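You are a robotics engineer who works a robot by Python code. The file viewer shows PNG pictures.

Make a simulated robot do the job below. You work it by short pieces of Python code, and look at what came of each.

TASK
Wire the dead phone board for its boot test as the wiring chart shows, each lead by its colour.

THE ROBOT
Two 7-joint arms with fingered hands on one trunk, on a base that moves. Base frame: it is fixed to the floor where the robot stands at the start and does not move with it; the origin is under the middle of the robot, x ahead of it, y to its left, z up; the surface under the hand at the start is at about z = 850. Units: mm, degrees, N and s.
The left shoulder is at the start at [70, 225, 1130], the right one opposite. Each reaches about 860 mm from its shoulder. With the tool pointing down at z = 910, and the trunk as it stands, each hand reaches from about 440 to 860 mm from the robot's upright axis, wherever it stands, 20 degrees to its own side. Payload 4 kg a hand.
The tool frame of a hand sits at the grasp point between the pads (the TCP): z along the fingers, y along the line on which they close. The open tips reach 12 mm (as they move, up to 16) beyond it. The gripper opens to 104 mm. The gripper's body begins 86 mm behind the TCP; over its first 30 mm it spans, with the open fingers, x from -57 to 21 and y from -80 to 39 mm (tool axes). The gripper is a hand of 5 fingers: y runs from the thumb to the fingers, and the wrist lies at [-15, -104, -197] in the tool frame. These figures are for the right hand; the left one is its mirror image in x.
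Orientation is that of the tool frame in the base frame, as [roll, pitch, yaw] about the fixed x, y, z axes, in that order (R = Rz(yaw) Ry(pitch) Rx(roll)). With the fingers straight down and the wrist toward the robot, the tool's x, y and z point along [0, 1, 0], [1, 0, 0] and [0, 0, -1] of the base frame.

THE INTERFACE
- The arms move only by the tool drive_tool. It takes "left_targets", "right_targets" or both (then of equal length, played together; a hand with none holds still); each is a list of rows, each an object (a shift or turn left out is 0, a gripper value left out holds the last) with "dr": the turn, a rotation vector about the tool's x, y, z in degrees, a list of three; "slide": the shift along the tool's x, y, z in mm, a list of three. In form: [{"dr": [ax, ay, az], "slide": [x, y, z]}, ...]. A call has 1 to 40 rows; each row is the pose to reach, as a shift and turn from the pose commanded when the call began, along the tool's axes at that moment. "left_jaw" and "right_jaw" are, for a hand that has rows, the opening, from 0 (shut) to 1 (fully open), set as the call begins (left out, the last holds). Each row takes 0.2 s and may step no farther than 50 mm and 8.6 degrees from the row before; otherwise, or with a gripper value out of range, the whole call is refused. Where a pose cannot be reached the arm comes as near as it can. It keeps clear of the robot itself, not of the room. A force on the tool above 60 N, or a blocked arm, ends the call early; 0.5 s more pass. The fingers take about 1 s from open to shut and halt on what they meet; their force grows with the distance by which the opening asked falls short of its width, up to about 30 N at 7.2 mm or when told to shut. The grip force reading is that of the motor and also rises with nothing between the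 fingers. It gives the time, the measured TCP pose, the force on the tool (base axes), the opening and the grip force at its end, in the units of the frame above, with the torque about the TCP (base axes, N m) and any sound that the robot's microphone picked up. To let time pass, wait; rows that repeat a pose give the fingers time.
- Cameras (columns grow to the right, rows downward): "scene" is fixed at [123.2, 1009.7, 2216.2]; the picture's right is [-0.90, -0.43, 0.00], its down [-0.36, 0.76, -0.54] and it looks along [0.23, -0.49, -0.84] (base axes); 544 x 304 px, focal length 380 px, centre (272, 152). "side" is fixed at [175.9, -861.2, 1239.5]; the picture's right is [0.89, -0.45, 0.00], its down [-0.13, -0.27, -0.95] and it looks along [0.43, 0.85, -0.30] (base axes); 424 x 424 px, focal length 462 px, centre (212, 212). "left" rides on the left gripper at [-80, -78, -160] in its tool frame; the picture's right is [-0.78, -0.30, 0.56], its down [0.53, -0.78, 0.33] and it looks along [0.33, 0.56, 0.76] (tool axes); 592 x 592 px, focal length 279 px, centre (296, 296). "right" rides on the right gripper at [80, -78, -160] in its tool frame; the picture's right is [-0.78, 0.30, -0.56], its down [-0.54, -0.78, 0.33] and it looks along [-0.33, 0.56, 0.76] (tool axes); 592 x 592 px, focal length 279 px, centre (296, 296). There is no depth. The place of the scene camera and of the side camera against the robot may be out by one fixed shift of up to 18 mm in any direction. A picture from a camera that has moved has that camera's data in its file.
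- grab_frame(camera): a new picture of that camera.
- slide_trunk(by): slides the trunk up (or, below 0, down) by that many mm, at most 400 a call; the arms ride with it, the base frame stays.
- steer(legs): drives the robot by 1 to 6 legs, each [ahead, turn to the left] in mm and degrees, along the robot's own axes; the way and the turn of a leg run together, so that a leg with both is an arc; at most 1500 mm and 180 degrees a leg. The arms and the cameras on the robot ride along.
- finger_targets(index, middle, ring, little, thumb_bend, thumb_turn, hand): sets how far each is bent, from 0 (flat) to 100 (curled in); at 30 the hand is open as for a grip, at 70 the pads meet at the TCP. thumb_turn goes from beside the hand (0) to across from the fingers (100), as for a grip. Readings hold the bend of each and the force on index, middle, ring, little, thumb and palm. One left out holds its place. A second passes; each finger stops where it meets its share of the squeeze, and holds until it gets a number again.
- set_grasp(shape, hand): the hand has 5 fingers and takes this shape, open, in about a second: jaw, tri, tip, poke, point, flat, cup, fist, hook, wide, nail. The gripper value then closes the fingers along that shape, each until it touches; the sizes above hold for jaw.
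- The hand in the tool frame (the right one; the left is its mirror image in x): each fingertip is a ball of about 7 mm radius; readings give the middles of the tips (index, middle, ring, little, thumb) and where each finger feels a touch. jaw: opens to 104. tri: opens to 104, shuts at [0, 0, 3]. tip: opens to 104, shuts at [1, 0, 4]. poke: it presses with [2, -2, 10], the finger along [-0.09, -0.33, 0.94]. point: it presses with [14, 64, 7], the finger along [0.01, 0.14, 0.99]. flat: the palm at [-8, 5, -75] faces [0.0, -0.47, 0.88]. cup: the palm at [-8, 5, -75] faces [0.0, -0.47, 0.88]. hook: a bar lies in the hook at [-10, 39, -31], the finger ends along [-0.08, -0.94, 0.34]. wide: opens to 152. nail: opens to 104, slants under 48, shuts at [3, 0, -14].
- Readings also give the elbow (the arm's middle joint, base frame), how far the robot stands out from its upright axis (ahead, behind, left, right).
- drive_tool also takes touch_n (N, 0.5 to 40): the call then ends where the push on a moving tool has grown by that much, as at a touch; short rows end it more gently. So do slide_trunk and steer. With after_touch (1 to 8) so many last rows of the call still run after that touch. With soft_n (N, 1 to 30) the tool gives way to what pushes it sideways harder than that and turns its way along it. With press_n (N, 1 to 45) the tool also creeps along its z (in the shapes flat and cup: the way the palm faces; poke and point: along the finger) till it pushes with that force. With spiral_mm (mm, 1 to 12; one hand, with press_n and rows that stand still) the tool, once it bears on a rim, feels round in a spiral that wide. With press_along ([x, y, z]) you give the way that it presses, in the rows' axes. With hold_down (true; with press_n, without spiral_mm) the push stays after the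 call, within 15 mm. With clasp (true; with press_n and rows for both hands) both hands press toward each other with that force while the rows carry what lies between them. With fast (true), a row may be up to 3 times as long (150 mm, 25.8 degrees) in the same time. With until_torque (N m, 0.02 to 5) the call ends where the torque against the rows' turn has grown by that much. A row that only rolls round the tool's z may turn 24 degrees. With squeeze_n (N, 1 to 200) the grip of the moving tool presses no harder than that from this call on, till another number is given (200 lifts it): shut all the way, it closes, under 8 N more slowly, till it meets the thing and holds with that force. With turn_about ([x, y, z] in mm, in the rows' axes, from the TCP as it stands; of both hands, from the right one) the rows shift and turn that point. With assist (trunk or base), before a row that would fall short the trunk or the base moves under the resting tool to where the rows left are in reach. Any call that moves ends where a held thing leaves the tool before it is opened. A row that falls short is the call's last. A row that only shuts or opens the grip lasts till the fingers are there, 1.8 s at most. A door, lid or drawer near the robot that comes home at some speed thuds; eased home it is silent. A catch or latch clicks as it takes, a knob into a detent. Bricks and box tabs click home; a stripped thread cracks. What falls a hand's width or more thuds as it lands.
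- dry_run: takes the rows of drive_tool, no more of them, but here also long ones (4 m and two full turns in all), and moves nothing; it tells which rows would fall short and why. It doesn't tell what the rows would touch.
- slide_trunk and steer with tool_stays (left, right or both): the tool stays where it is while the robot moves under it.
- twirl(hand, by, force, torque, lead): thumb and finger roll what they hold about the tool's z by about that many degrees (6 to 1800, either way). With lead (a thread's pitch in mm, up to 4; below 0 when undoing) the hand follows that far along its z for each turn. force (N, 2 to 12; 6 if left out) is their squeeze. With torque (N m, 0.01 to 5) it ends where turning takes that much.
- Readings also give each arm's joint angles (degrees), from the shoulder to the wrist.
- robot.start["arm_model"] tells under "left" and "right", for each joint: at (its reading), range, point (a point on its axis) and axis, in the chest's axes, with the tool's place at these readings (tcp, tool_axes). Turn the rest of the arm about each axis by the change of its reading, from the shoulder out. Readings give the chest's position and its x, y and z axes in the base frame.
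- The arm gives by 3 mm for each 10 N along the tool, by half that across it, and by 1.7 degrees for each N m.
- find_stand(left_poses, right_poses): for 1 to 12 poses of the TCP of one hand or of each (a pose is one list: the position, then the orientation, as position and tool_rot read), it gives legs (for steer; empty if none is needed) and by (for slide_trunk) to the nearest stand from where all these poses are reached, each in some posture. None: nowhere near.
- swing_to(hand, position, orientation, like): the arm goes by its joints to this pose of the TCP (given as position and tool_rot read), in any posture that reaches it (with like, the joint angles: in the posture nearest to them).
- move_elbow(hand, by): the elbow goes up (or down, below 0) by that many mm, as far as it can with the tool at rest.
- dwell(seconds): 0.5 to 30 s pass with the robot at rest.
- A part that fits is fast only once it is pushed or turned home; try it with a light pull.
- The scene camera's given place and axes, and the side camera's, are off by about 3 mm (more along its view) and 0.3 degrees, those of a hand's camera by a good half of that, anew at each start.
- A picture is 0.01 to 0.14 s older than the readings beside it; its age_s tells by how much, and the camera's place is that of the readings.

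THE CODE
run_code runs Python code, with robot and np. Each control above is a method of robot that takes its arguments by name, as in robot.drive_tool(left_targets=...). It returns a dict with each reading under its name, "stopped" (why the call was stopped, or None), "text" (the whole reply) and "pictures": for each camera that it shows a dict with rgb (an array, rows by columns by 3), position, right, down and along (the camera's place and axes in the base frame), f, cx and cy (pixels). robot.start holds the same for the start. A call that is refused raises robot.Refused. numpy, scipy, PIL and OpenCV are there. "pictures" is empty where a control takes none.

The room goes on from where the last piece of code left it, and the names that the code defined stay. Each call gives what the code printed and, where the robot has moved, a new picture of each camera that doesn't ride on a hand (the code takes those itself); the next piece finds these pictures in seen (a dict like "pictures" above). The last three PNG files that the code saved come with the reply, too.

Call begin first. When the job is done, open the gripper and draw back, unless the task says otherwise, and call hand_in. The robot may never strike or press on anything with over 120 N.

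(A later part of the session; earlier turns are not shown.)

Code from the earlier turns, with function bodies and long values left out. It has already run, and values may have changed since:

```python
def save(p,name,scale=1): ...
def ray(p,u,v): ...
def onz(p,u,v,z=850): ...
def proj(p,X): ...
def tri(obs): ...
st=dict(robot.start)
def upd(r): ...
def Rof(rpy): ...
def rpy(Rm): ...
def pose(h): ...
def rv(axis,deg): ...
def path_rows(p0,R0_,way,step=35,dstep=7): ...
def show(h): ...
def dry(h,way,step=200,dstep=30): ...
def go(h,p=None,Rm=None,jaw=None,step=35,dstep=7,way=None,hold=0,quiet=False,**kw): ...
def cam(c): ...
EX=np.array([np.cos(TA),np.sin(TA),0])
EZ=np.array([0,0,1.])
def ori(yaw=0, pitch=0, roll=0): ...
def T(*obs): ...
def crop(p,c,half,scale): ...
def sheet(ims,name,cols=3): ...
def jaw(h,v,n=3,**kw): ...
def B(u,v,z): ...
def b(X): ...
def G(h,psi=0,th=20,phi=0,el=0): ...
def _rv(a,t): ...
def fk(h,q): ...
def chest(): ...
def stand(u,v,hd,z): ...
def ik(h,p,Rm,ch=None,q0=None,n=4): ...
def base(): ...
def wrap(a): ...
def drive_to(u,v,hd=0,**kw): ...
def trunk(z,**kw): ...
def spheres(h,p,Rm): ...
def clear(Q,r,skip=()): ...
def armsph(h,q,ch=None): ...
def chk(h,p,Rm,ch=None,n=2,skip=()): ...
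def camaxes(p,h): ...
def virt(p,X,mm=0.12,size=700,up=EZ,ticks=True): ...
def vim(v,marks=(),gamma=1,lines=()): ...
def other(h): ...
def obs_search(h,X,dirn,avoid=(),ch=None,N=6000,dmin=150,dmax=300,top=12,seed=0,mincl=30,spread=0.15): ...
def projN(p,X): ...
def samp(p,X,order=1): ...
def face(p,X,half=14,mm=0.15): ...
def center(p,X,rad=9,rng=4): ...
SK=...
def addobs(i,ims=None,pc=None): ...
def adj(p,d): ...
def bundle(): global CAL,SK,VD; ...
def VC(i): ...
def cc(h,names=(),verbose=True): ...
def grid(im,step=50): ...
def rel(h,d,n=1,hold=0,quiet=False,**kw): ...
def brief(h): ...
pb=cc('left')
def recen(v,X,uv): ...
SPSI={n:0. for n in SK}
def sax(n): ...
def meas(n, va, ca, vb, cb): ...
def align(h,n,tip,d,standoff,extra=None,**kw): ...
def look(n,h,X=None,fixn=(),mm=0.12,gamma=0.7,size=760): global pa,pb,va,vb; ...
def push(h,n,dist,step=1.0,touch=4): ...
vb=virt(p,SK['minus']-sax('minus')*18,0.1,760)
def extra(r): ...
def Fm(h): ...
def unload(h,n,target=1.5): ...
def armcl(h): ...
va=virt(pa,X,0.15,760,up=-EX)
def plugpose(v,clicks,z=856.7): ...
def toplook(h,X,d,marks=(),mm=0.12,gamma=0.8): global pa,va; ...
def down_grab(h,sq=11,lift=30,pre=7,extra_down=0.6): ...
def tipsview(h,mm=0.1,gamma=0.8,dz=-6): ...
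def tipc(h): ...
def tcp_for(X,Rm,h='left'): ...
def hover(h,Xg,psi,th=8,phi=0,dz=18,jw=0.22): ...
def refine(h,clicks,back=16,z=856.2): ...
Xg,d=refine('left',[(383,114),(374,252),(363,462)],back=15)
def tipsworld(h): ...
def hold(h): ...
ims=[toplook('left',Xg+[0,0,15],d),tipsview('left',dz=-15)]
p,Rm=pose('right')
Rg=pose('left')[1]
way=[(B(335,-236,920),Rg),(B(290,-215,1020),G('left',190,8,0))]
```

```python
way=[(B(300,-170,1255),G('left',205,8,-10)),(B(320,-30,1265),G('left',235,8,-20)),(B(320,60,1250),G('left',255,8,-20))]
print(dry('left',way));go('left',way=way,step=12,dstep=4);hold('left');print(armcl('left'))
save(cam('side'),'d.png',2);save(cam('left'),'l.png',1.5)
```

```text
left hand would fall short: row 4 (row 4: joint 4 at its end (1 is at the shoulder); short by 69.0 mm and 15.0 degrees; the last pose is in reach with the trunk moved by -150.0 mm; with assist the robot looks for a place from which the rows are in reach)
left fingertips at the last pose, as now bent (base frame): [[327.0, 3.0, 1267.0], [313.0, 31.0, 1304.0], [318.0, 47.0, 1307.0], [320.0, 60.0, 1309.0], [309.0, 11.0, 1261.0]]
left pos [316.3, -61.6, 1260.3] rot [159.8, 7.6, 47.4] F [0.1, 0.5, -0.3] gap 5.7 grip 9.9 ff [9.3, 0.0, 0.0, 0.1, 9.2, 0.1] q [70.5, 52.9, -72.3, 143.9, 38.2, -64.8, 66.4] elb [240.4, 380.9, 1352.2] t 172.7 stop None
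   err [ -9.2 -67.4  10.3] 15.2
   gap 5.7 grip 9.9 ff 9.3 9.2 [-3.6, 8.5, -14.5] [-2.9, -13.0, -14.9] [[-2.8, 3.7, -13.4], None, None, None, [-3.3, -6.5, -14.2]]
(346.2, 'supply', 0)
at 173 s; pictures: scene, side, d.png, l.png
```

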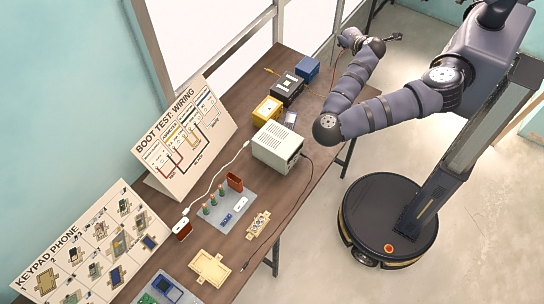

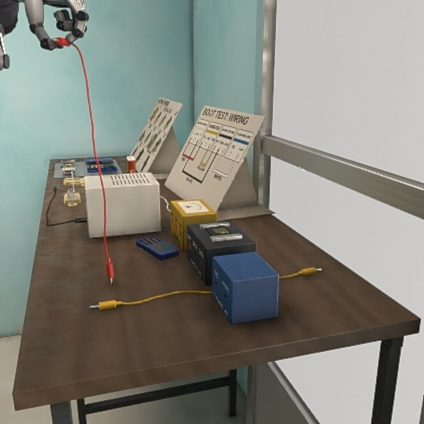

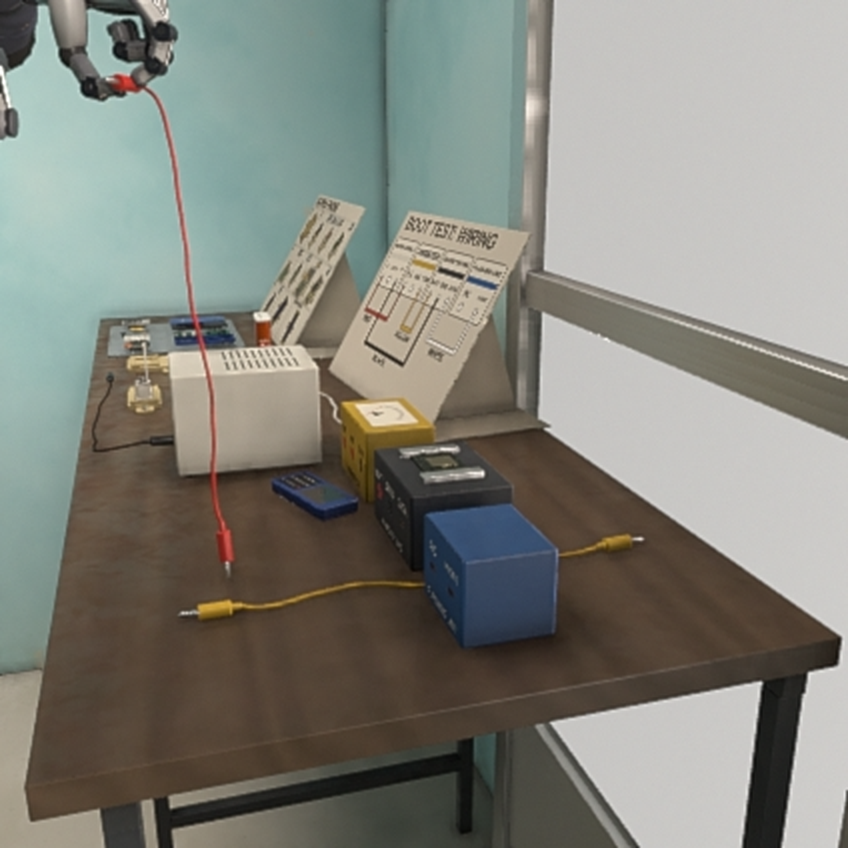

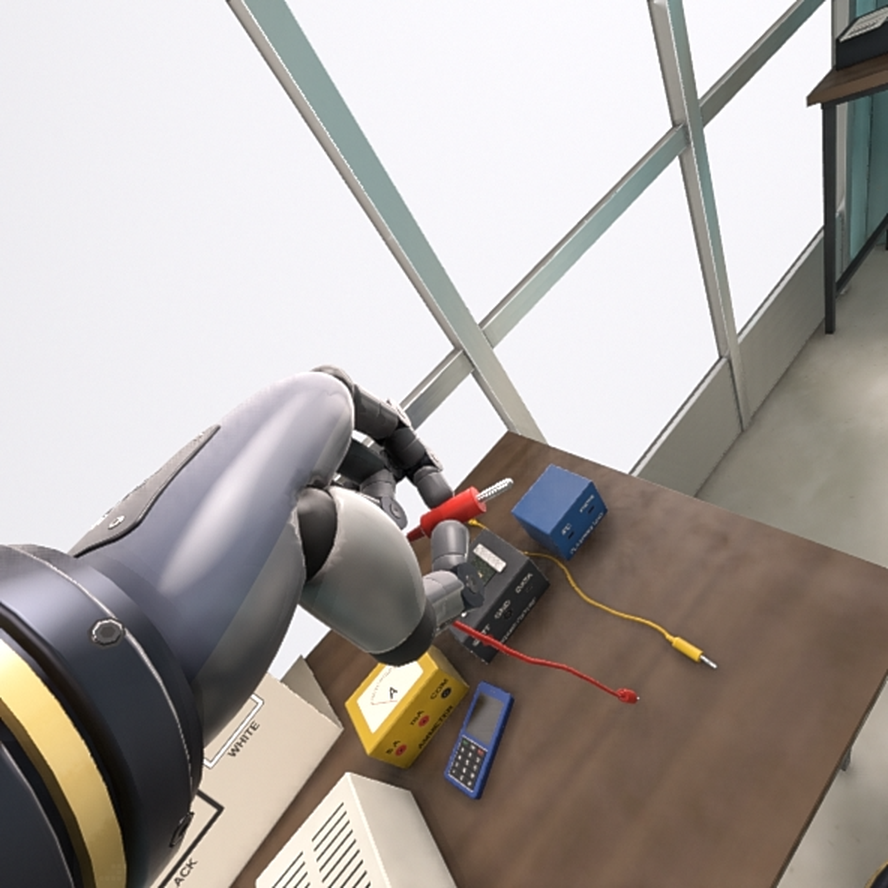

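```python
r=upd(robot.steer(legs=[[-150,0]],tool_stays='left'));print(np.array(base()),r['stopped']);brief('left')
def safego(h,way,**kw):
    t=dry(h,way)
    if not t.startswith('every row'): print(t);raise RuntimeError('short')
    r=go(h,way=way,**kw);print('   armcl',armcl(h));return r
safego('left',[(B(320,40,1235),G('left',255,8,-15)),(B(315,120,1170),G('left',275,8,-10))],step=10,dstep=4);hold('left')
trunk(1300,tool_stays='left')
save(cam('side'),'d.png',2)
```

```text
[-250.7  -60.6    0.1 1421.4] None
left pos [ 321.2   -7.6 1261.6] F [-0.6  0.8 -0.3] M [-0.05, -0.02, -0.02] gap 5.2 grip 10.6 ff [8.7, 0.1, 0.0, 0.0, 8.6, 0.0] t 179.3 stop None
left pos [331.8, 65.8, 1168.9] rot [169.7, 8.0, 84.0] F [-0.4, -0.3, -0.3] gap 5.3 grip 10.7 ff [8.4, 0.1, 0.1, 0.0, 8.6, 0.1] q [63.7, 52.9, -73.9, 117.9, 31.2, -69.1, 76.8] elb [84.9, 408.2, 1332.6] t 183.3 stop None
   err [ 1.2  0.  -1.1] 0.2
   armcl (356.8, 'supply', 4)
   gap 5.3 grip 10.7 ff 8.4 8.6 [-3.6, 8.7, -13.0] [-2.6, -12.0, -16.1] [[-4.1, 4.4, -13.1], None, None, None, [-2.7, -7.0, -14.3]]
trunk [-249.   -60.7    0.1 1299.7] None
at 186 s; pictures: scene, side, d.png
```

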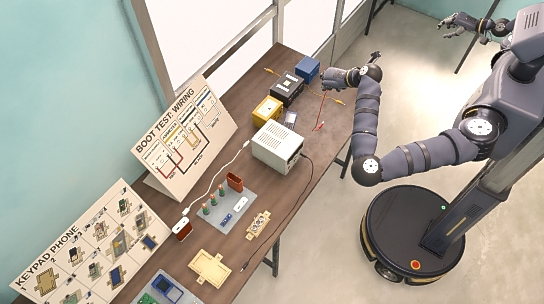

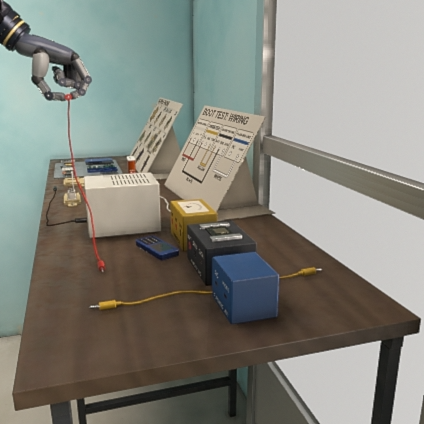

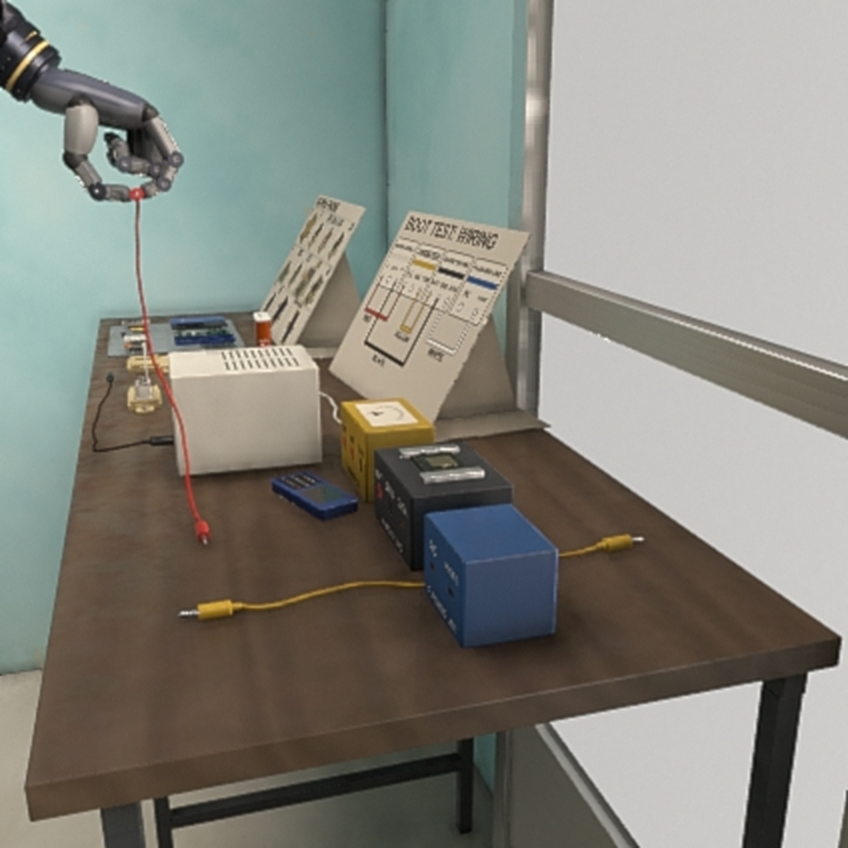

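```python
Rf=G('left',-1.2,8,20)
pf=tcp_for(SK['plus']-sax('plus')*(31+48),Rf,'left')
way=[(B(300,220,1080),G('left',300,8,0)),(B(278,310,970),G('left',330,8,10))]
safego('left',way,step=10,dstep=4);hold('left')
safego('left',[(pf,Rf)],step=8,dstep=3,hold=1);hold('left')
av=[(pf,Rf),(pf+EX*60,Rf),(B(315,346,893),G('left',0,20,15)),(B(305,340,960),G('left',0,20,15))]
oo=obs_search('right',B(310,346,893),B(-0.3,-1,0.25),av,N=8000,top=20)
save(cam('side'),'d.png',2);save(cam('left'),'l.png',1.5)
```

```text
left pos [323.4, 259.8, 969.6] rot [-169.9, 7.7, 141.8] F [-0.1, 0.8, -0.1] gap 5.3 grip 10.4 ff [8.5, 0.0, 0.0, 0.1, 8.5, 0.0] q [57.9, 64.5, -71.7, 106.0, 46.0, -82.5, 106.8] elb [34.8, 453.5, 1222.2] t 191.8 stop None
   err [-2.4  0.5 -0.4] 0.2
   armcl (188.5, 'supply', 4)
   gap 5.3 grip 10.4 ff 8.5 8.5 [-3.6, 8.7, -13.0] [-2.6, -12.0, -16.1] [[-3.8, 4.4, -13.1], None, None, None, [-3.6, -7.1, -14.5]]
left pos [310.4, 295.5, 879.2] rot [-159.8, 7.5, 171.8] F [-0.5, 0.1, -0.8] gap 5.3 grip 9.7 ff [8.6, 0.1, 0.1, 0.0, 8.5, 0.1] q [47.2, 62.5, -69.2, 94.3, 50.9, -77.4, 128.1] elb [25.1, 451.6, 1191.8] t 194.9 stop None
   err [ 2.6  0.2 -0.1] 0.2
   armcl (120.7, 'supply', 4)
   gap 5.3 grip 9.7 ff 8.6 8.5 [-3.6, 8.7, -13.0] [-2.6, -12.0, -16.1] [[-4.0, 4.1, -12.7], None, None, None, [-2.7, -7.1, -14.1]]
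304 tcp [401.7 179.9 933.1] rpy [131.   20.5 131.9] {'q': array([ 51., -11., -79.,  37.,  56.,  16., -25.]), 'err': 0.1, 'margin': 12, 'elb': array([  71., -203., 1100.]), 'wr': array([263.,  12., 986.])} cl 34 83.5 cam [223.5 102.  948.1] [-202.8 -137.8]
307 tcp [384.6 172.9 974.9] rpy [129.2  30.7 133.7] {'q': array([ 54.,  -3., -84.,  55., -89., -15., 114.]), 'err': 0.1, 'margin': 20, 'elb': array([  86., -249., 1106.]), 'wr': array([ 246.,    3., 1020.])} cl 41 119.7 cam [209.3  87.4 969.1] [-204.9 -120.9]
312 tcp [411.5 177.2 953.7] rpy [138.2  28.  137.2] {'q': array([ 58.,  -9., -87.,  43., -91.,  -8., 125.]), 'err': 0.2, 'margin': 14, 'elb': array([  95., -216., 1129.]), 'wr': array([ 277.,   15., 1029.])} cl 33 126.2 cam [235.7  95.3 975.6] [-195.4 -161. ]
at 198 s; pictures: scene, side, d.png, l.png
```

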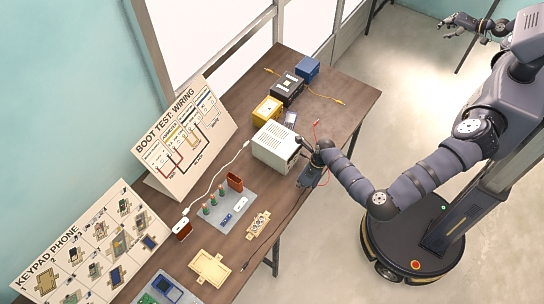

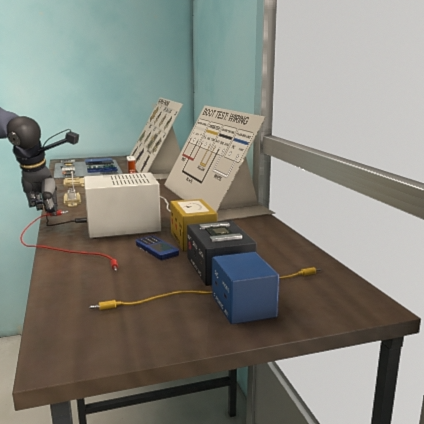

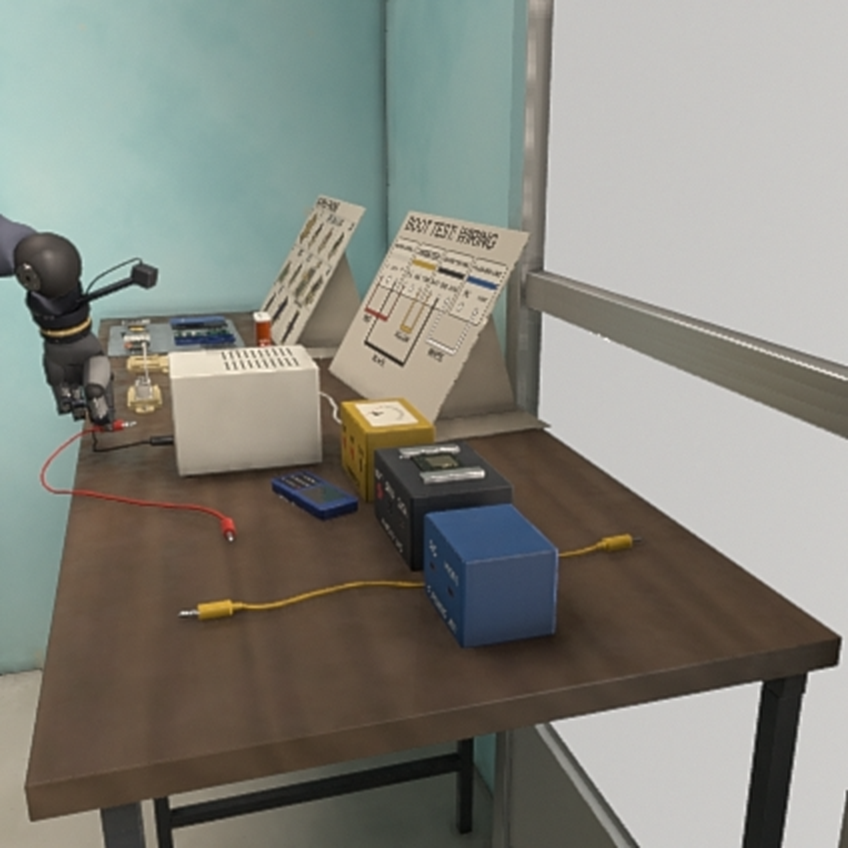

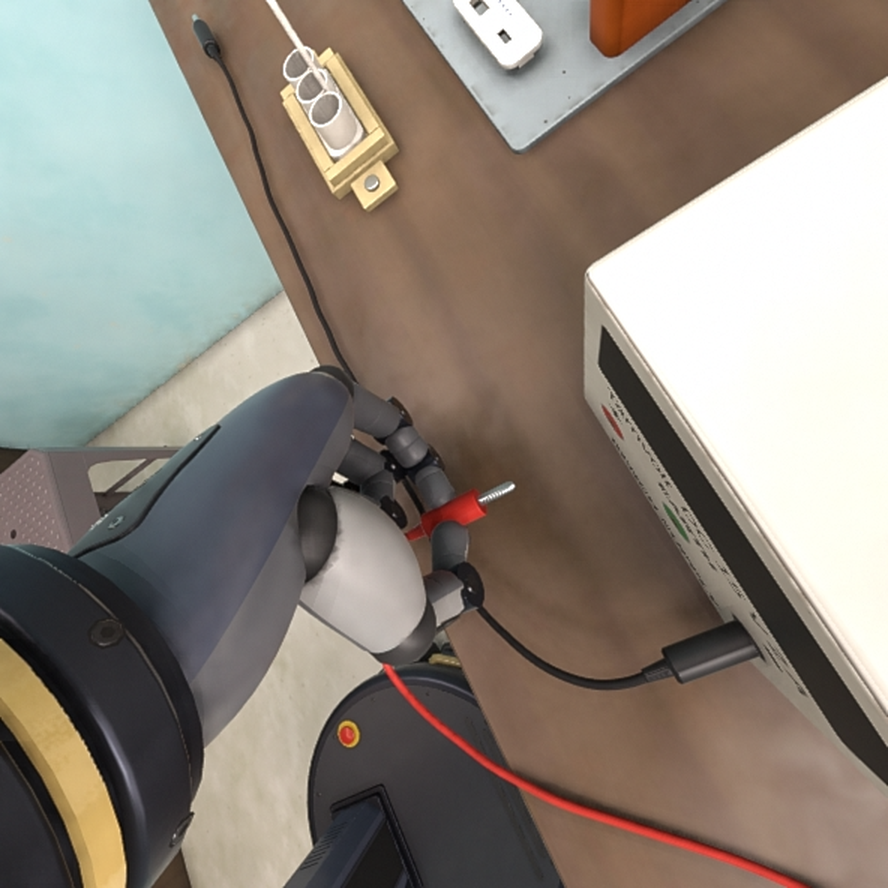

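```python
p,Rm=oo[1];OBS_PLUS=(p,Rm)
safego('right',[(B(330,-200,1080),ori(20,35)),(p+B(-15,-60,50),Rm),(p,Rm)])
look('plus','left',X=SK['plus']-sax('plus')*48,fixn=['earth','5A','mA','COM'],mm=0.16)
```

```text
right pos [406.7, 107.9, 972.7] rot [129.2, 30.8, 134.1] F [-0.6, 0.0, 0.0] gap 29.0 grip 0.0 ff [0.0, 0.0, 0.1, 0.1, 0.0, 0.0] q [38.4, -8.8, -53.0, 55.7, -53.8, 4.9, 47.9] elb [-6.4, -219.0, 1051.7] t 203.0 stop None
   err [-1.4  1.6 -2.2] 0.4
   armcl (117.6, 'table', 4)
socket px [385.7  70.1] [656.1 358.6]
at 203 s; pictures: scene, side, a.png
```

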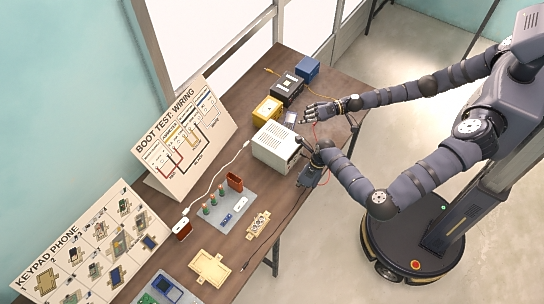

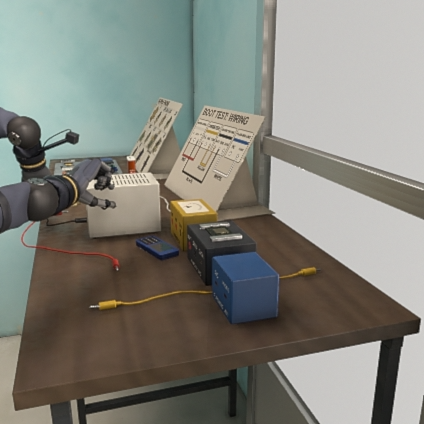

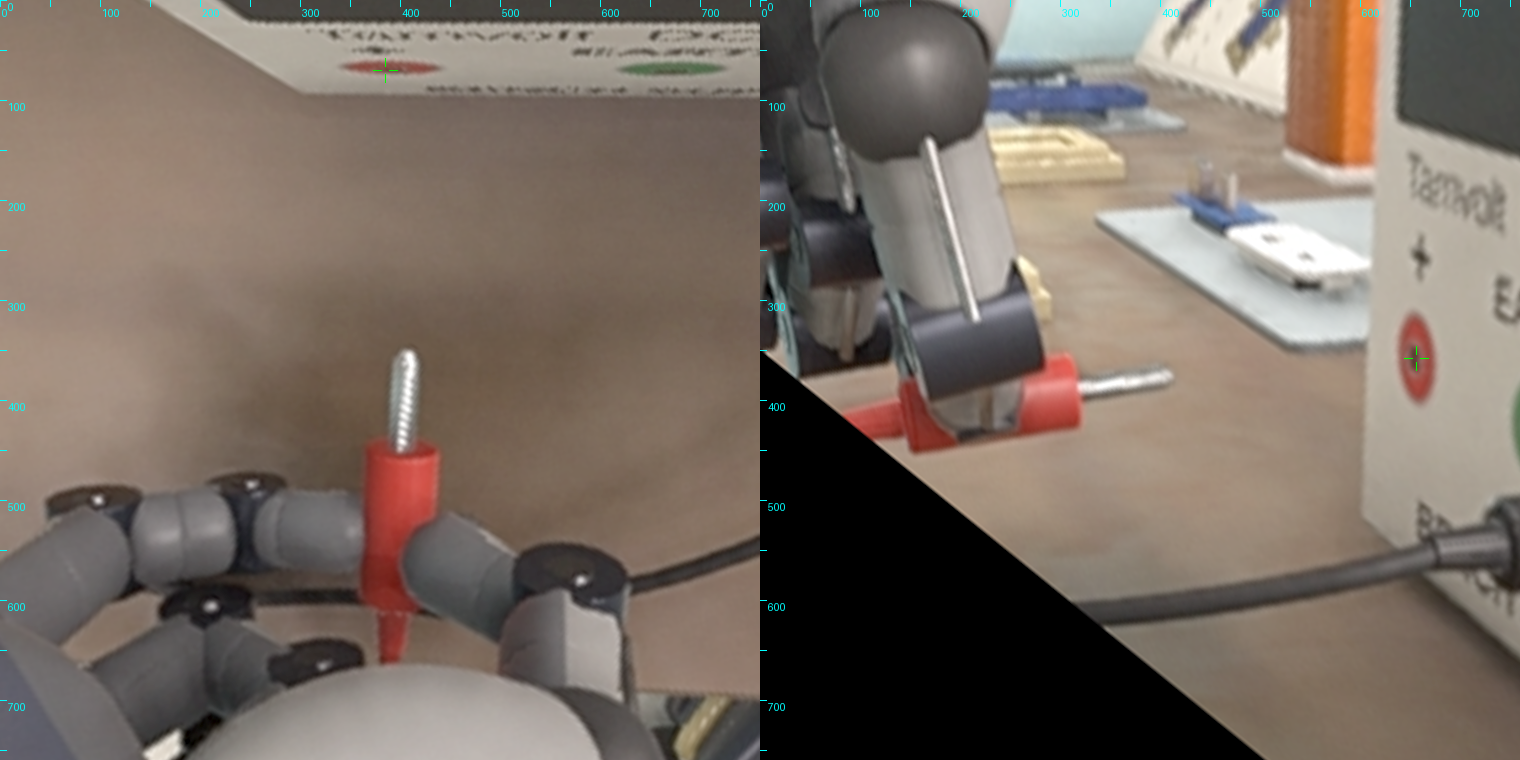

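```python
tip,d=meas('plus',va,[(391,68),(407,349),(402,450),(392,655)],vb,[(656,358),(414,377),(314,390),(90,423)])
align('left','plus',tip,d,40)
look('plus','left',X=SK['plus']-sax('plus')*42,fixn=['earth','5A','mA','COM'],mm=0.14)
```

```text
tip-socket [-43.3, -2.67, 0.91] res [[-0.1, 0.3], [0.3, 0.0]] heading -1.9 elev 4.4
left pos [258.5 346.4 881.1] F [-0.5  0.2 -0.3] M [-0.02, -0.02, 0.01] gap 5.7 grip 10.1 ff [8.9, 0.0, 0.0, 0.0, 8.7, 0.0] t 204.0 stop None
socket px [385.8  70.1] [655.1 357. ]
at 204 s; pictures: scene, side, a.png
```

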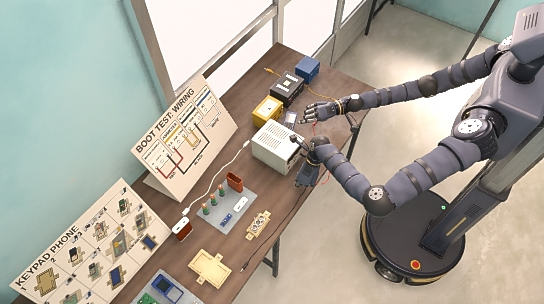

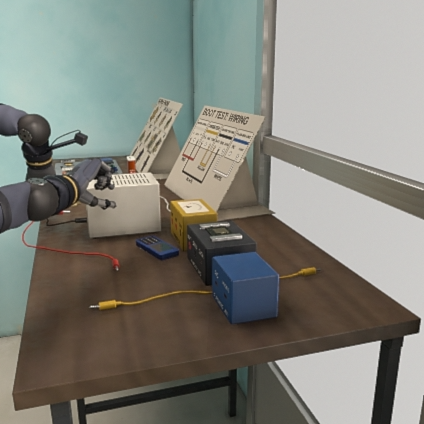

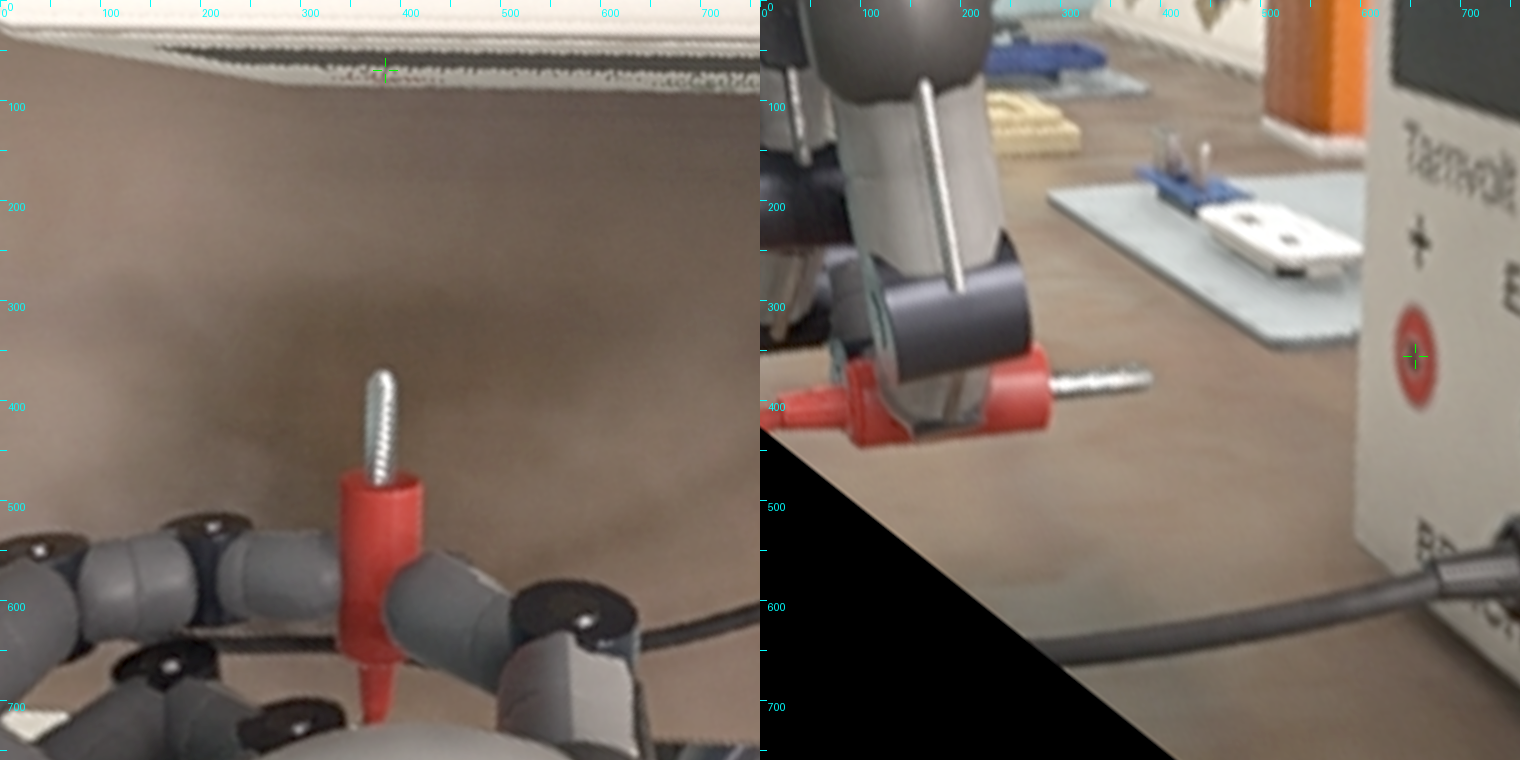

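```python
tip,d=meas('plus',va,[(387,76),(382,370),(381,484),(374,715)],vb,[(655,357),(392,379),(284,387),(20,410)])
rel('left',sax('plus')*34,6,hold=1)
look('plus','left',X=SK['plus']-sax('plus')*18,fixn=['earth','5A','mA','COM'],mm=0.1)
```

```text
tip-socket [-39.98, 0.73, -0.11] res [[-0.5, 1.2], [1.2, 0.3]] heading -0.2 elev 0.2
left pos [292.5 345.4 880.5] F [-0.3  0.1 -0.4] M [0.01, 0.01, 0.0] gap 5.7 grip 10.7 ff [9.0, 0.1, 0.1, 0.0, 8.8, 0.1] t 205.6 stop None
socket px [383.2 201.3] [543.1 362.4]
at 206 s; pictures: scene, side, a.png
```

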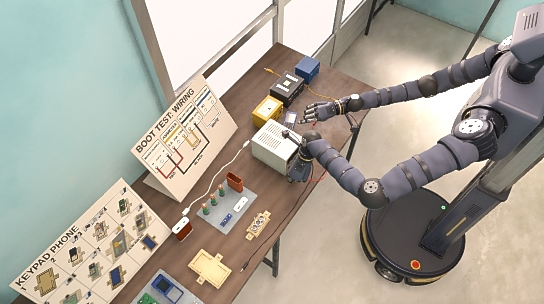

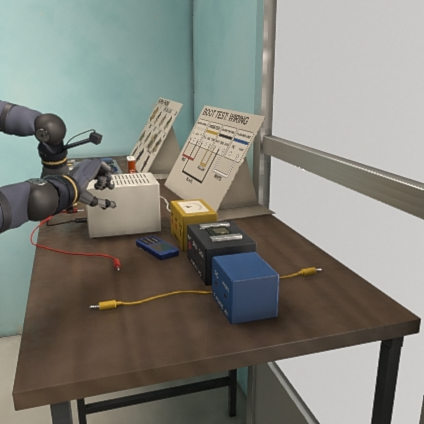

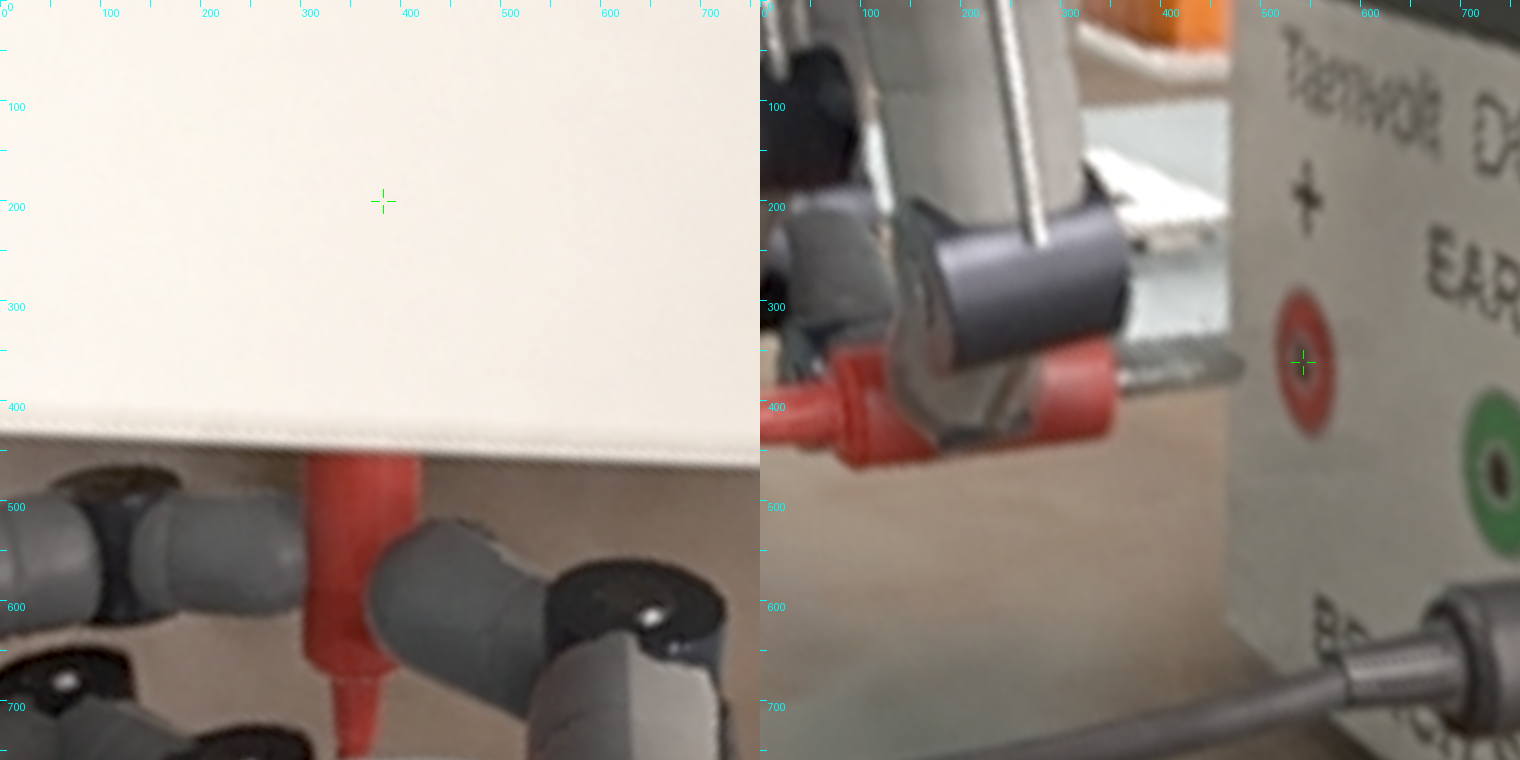

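```python
rel('left',B(0,-0.7,0),1,hold=1,quiet=True)
def feed(h,n,dist,fmax=3.2,step=2):
    p0=pose(h)[0]
    for i in range(int(np.ceil(dist/step))):
        r=rel(h,sax(n)*step,2,hold=2,touch_n=fmax,quiet=True);extra(r)
        print('  ',b(pose(h)[0]-p0),'F',Fm(h),'ff',st[h+'_finger forces'],st[h+'_finger_gap'],(r['stopped'] or '')[:30])
        if r['stopped'] or -Fm(h)[0]>fmax: break
feed('left','plus',16)
look('plus','left',X=SK['plus']-sax('plus')*18,fixn=['earth','5A','mA','COM'],mm=0.1)
```

```text
[ 0.7 -1.3 -2. ] F [-0.1 -0.  -0.6] ff [9.3, 0.0, 0.0, 0.1, 9.0, 0.1] 5.7 
   [ 3.7  0.4 -1.5] F [ 0.3 -0.1 -0.2] ff [9.3, 0.1, 0.0, 0.0, 9.2, 0.1] 5.7 
   [ 6.3 -0.6 -2.4] F [ 0.  -0.  -0.3] ff [9.3, 0.0, 0.1, 0.0, 9.2, 0.1] 5.7 
   [ 6.6 -0.7 -1.1] F [-0.1  0.  -0.3] ff [9.3, 0.0, 0.1, 0.0, 9.0, 0.0] 5.7 
   [ 9.2 -2.9 -1.3] F [-0.1 -0.4  0.3] ff [9.4, 0.0, 0.0, 0.0, 10.0, 0.1] 5.8 
   [11.1 -2.6 -0.4] F [-1.6 -0.5  0.6] ff [9.1, 0.0, 0.0, 0.0, 9.5, 0.0] 5.8 
   [13.3 -0.7 -0.3] F [-3.5 -0.6  0.1] ff [9.2, 0.1, 0.0, 0.0, 9.7, 0.0] 5.8 
socket px [383.2 203.6] [543.  362.4]
at 214 s; pictures: scene, side, a.png
```

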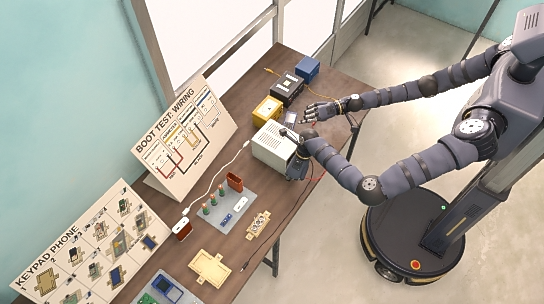

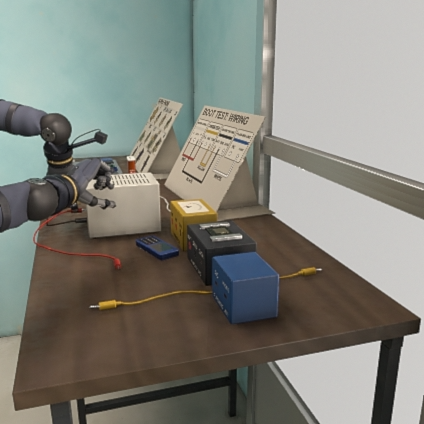

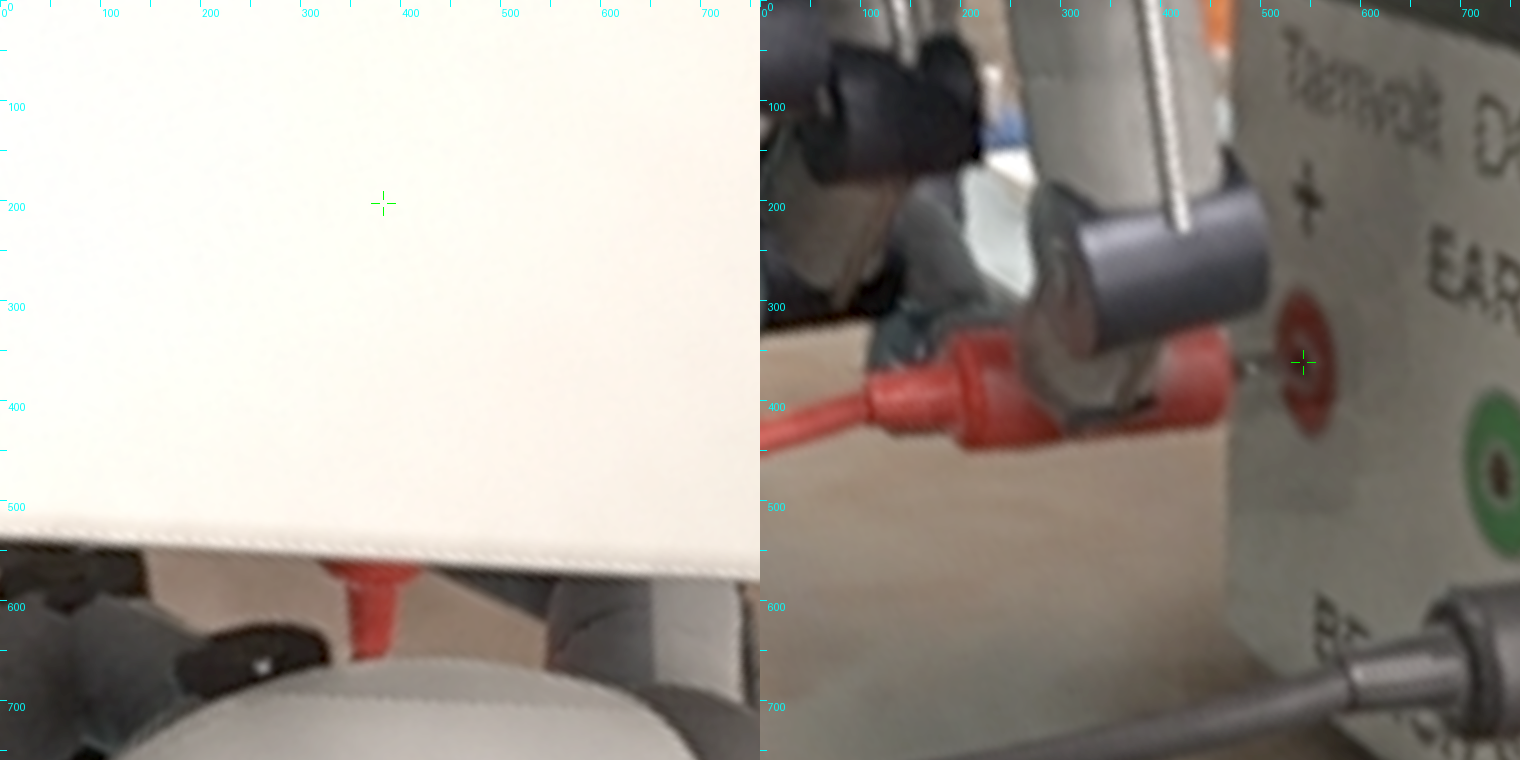

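```python
feed('left','plus',6,fmax=4.8,step=1.5);hold('left')
def sideview(n,h,fixn=(),mm=0.1,gamma=0.7,back=18):
    global pb,vb
    pb=cc(other(h),fixn,False);vb=virt(pb,SK[n]-sax(n)*back,mm,760);return grid(vim(vb,gamma=gamma,marks=[SK[n]]))
FX=['earth','5A','mA','COM']
i1=sideview('plus','left',FX)
rel('left',-sax('plus')*2.5,1,hold=2)
jaw('left',0.22,3);brief('left')
i2=sideview('plus','left',FX)
sheet([i1,i2],'a.png')
```

```text
[ 1.5  0.1 -0.6] F [-2.6 -0.7  0.6] ff [9.3, 0.0, 0.1, 0.0, 9.8, 0.1] 5.8 
   [ 3.4 -1.3  1.1] F [-3.3 -0.3  0.1] ff [9.3, 0.1, 0.0, 0.1, 9.6, 0.1] 5.8 
   [ 2.8 -0.5  0.3] F [-3.9 -0.6  0. ] ff [9.4, 0.0, 0.0, 0.0, 9.4, 0.1] 5.8 
   [ 4.6 -0.9  0.6] F [-5.1 -0.4  0.1] ff [9.2, 0.0, 0.0, 0.0, 9.5, 0.1] 5.8 
   gap 5.8 grip 9.6 ff 9.2 9.5 [-4.1, 8.2, -13.8] [-2.9, -12.2, -15.7] [[-2.4, 4.4, -13.7], None, None, None, [-3.2, -6.7, -14.1]]
left pos [310.3 343.7 881.2] F [-1.4  0.7  0. ] M [0.0, -0.01, -0.02] gap 5.7 grip 9.9 ff [9.8, 0.0, 0.0, 0.0, 9.5, 0.0] t 218.2 stop None
left pos [310.3 343.6 880.9] F [ 0.   0.3 -0.4] M [-0.02, -0.03, -0.01] gap 23.0 grip 0.0 ff [0.0, 0.1, 0.0, 0.0, 0.1, 0.0] t 219.8 stop None
at 220 s; pictures: scene, side, a.png
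```

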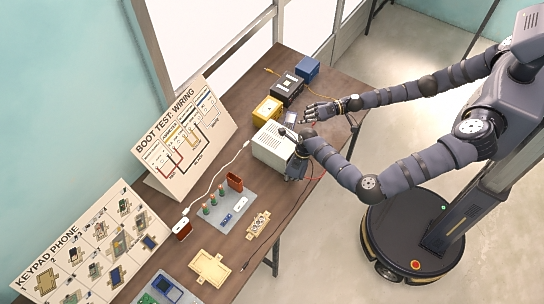

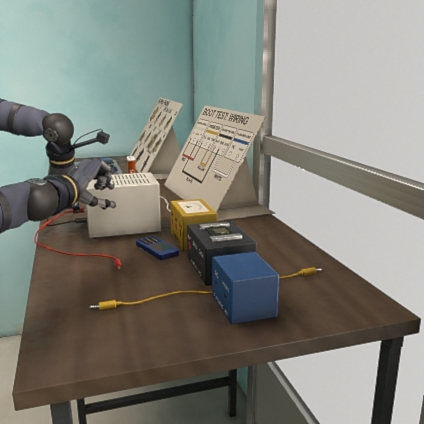

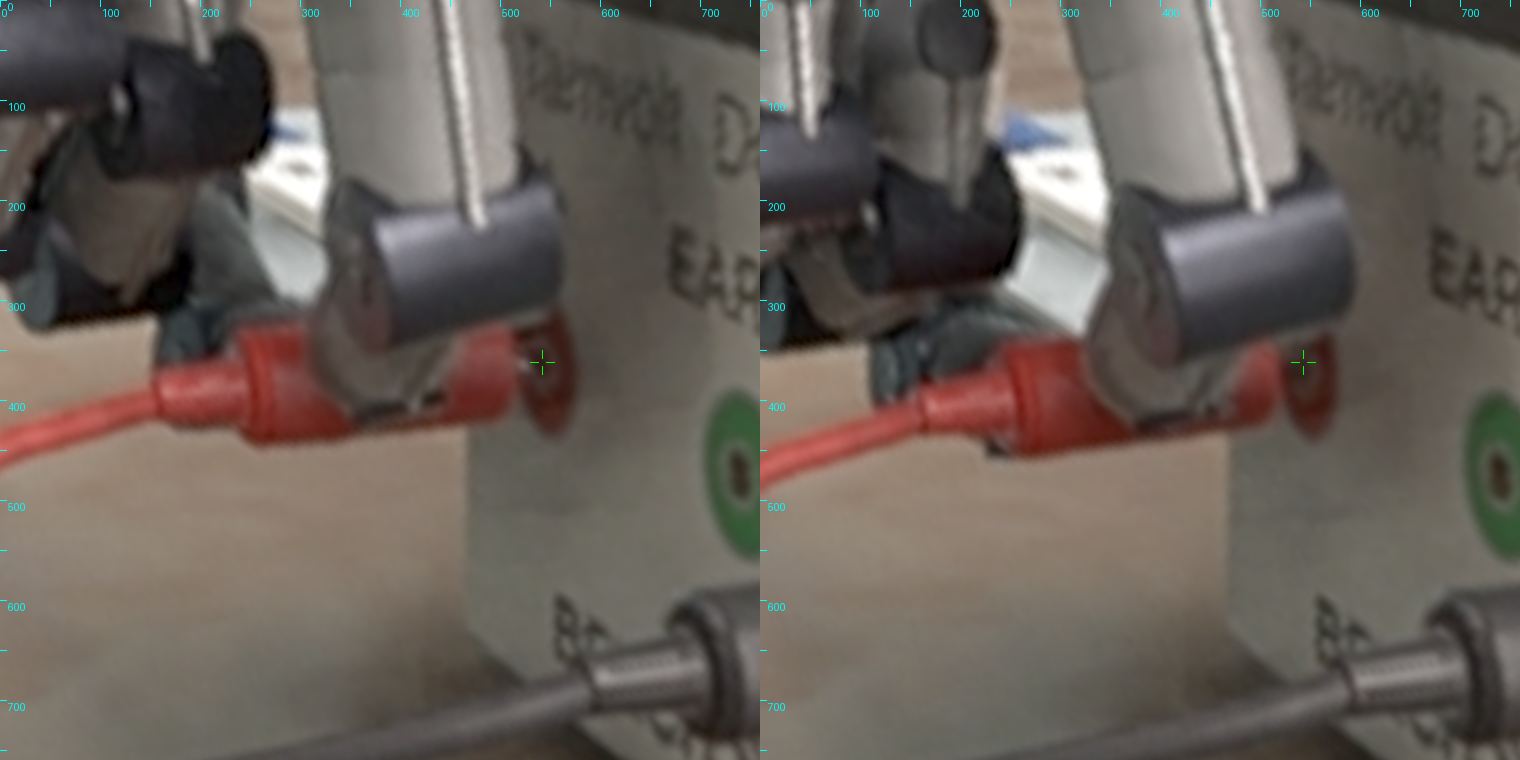

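```python
def regrip(h,n,gap,phi=15,back=19,th=20,up=55,deep=2.0):
    a=sax(n)
    rel(h,-a*15+EZ*up,6,hold=0,quiet=True)
    upd(robot.set_grasp(shape='tip',hand=h));jaw(h,0.22,3)
    Rg=G(h,SPSI[n],th,phi);Xg=SK[n]-a*(gap+back);pg=Xg-Rg@np.array([0,0,deep])
    zt=-Rg[:,2];zt=zt-a*(zt@a);zt/=np.linalg.norm(zt)
    go(h,pg+zt*30,Rg,step=12,dstep=4,hold=1,quiet=True);brief(h)
    return pg,Rg
pg,Rg=regrip('left','plus',4.5)
look('plus','left',fixn=FX,mm=0.12)
```

```text
left pos [309.4 355.1 923.6] F [-0.4 -0.1 -0.8] M [-0.03, 0.02, -0.01] gap 22.4 grip 0.1 ff [0.0, 0.0, 0.1, 0.0, 0.0, 0.0] t 226.2 stop None
socket px [382.5 229.1] [516.  365.4]
at 226 s; pictures: scene, side, a.png
```

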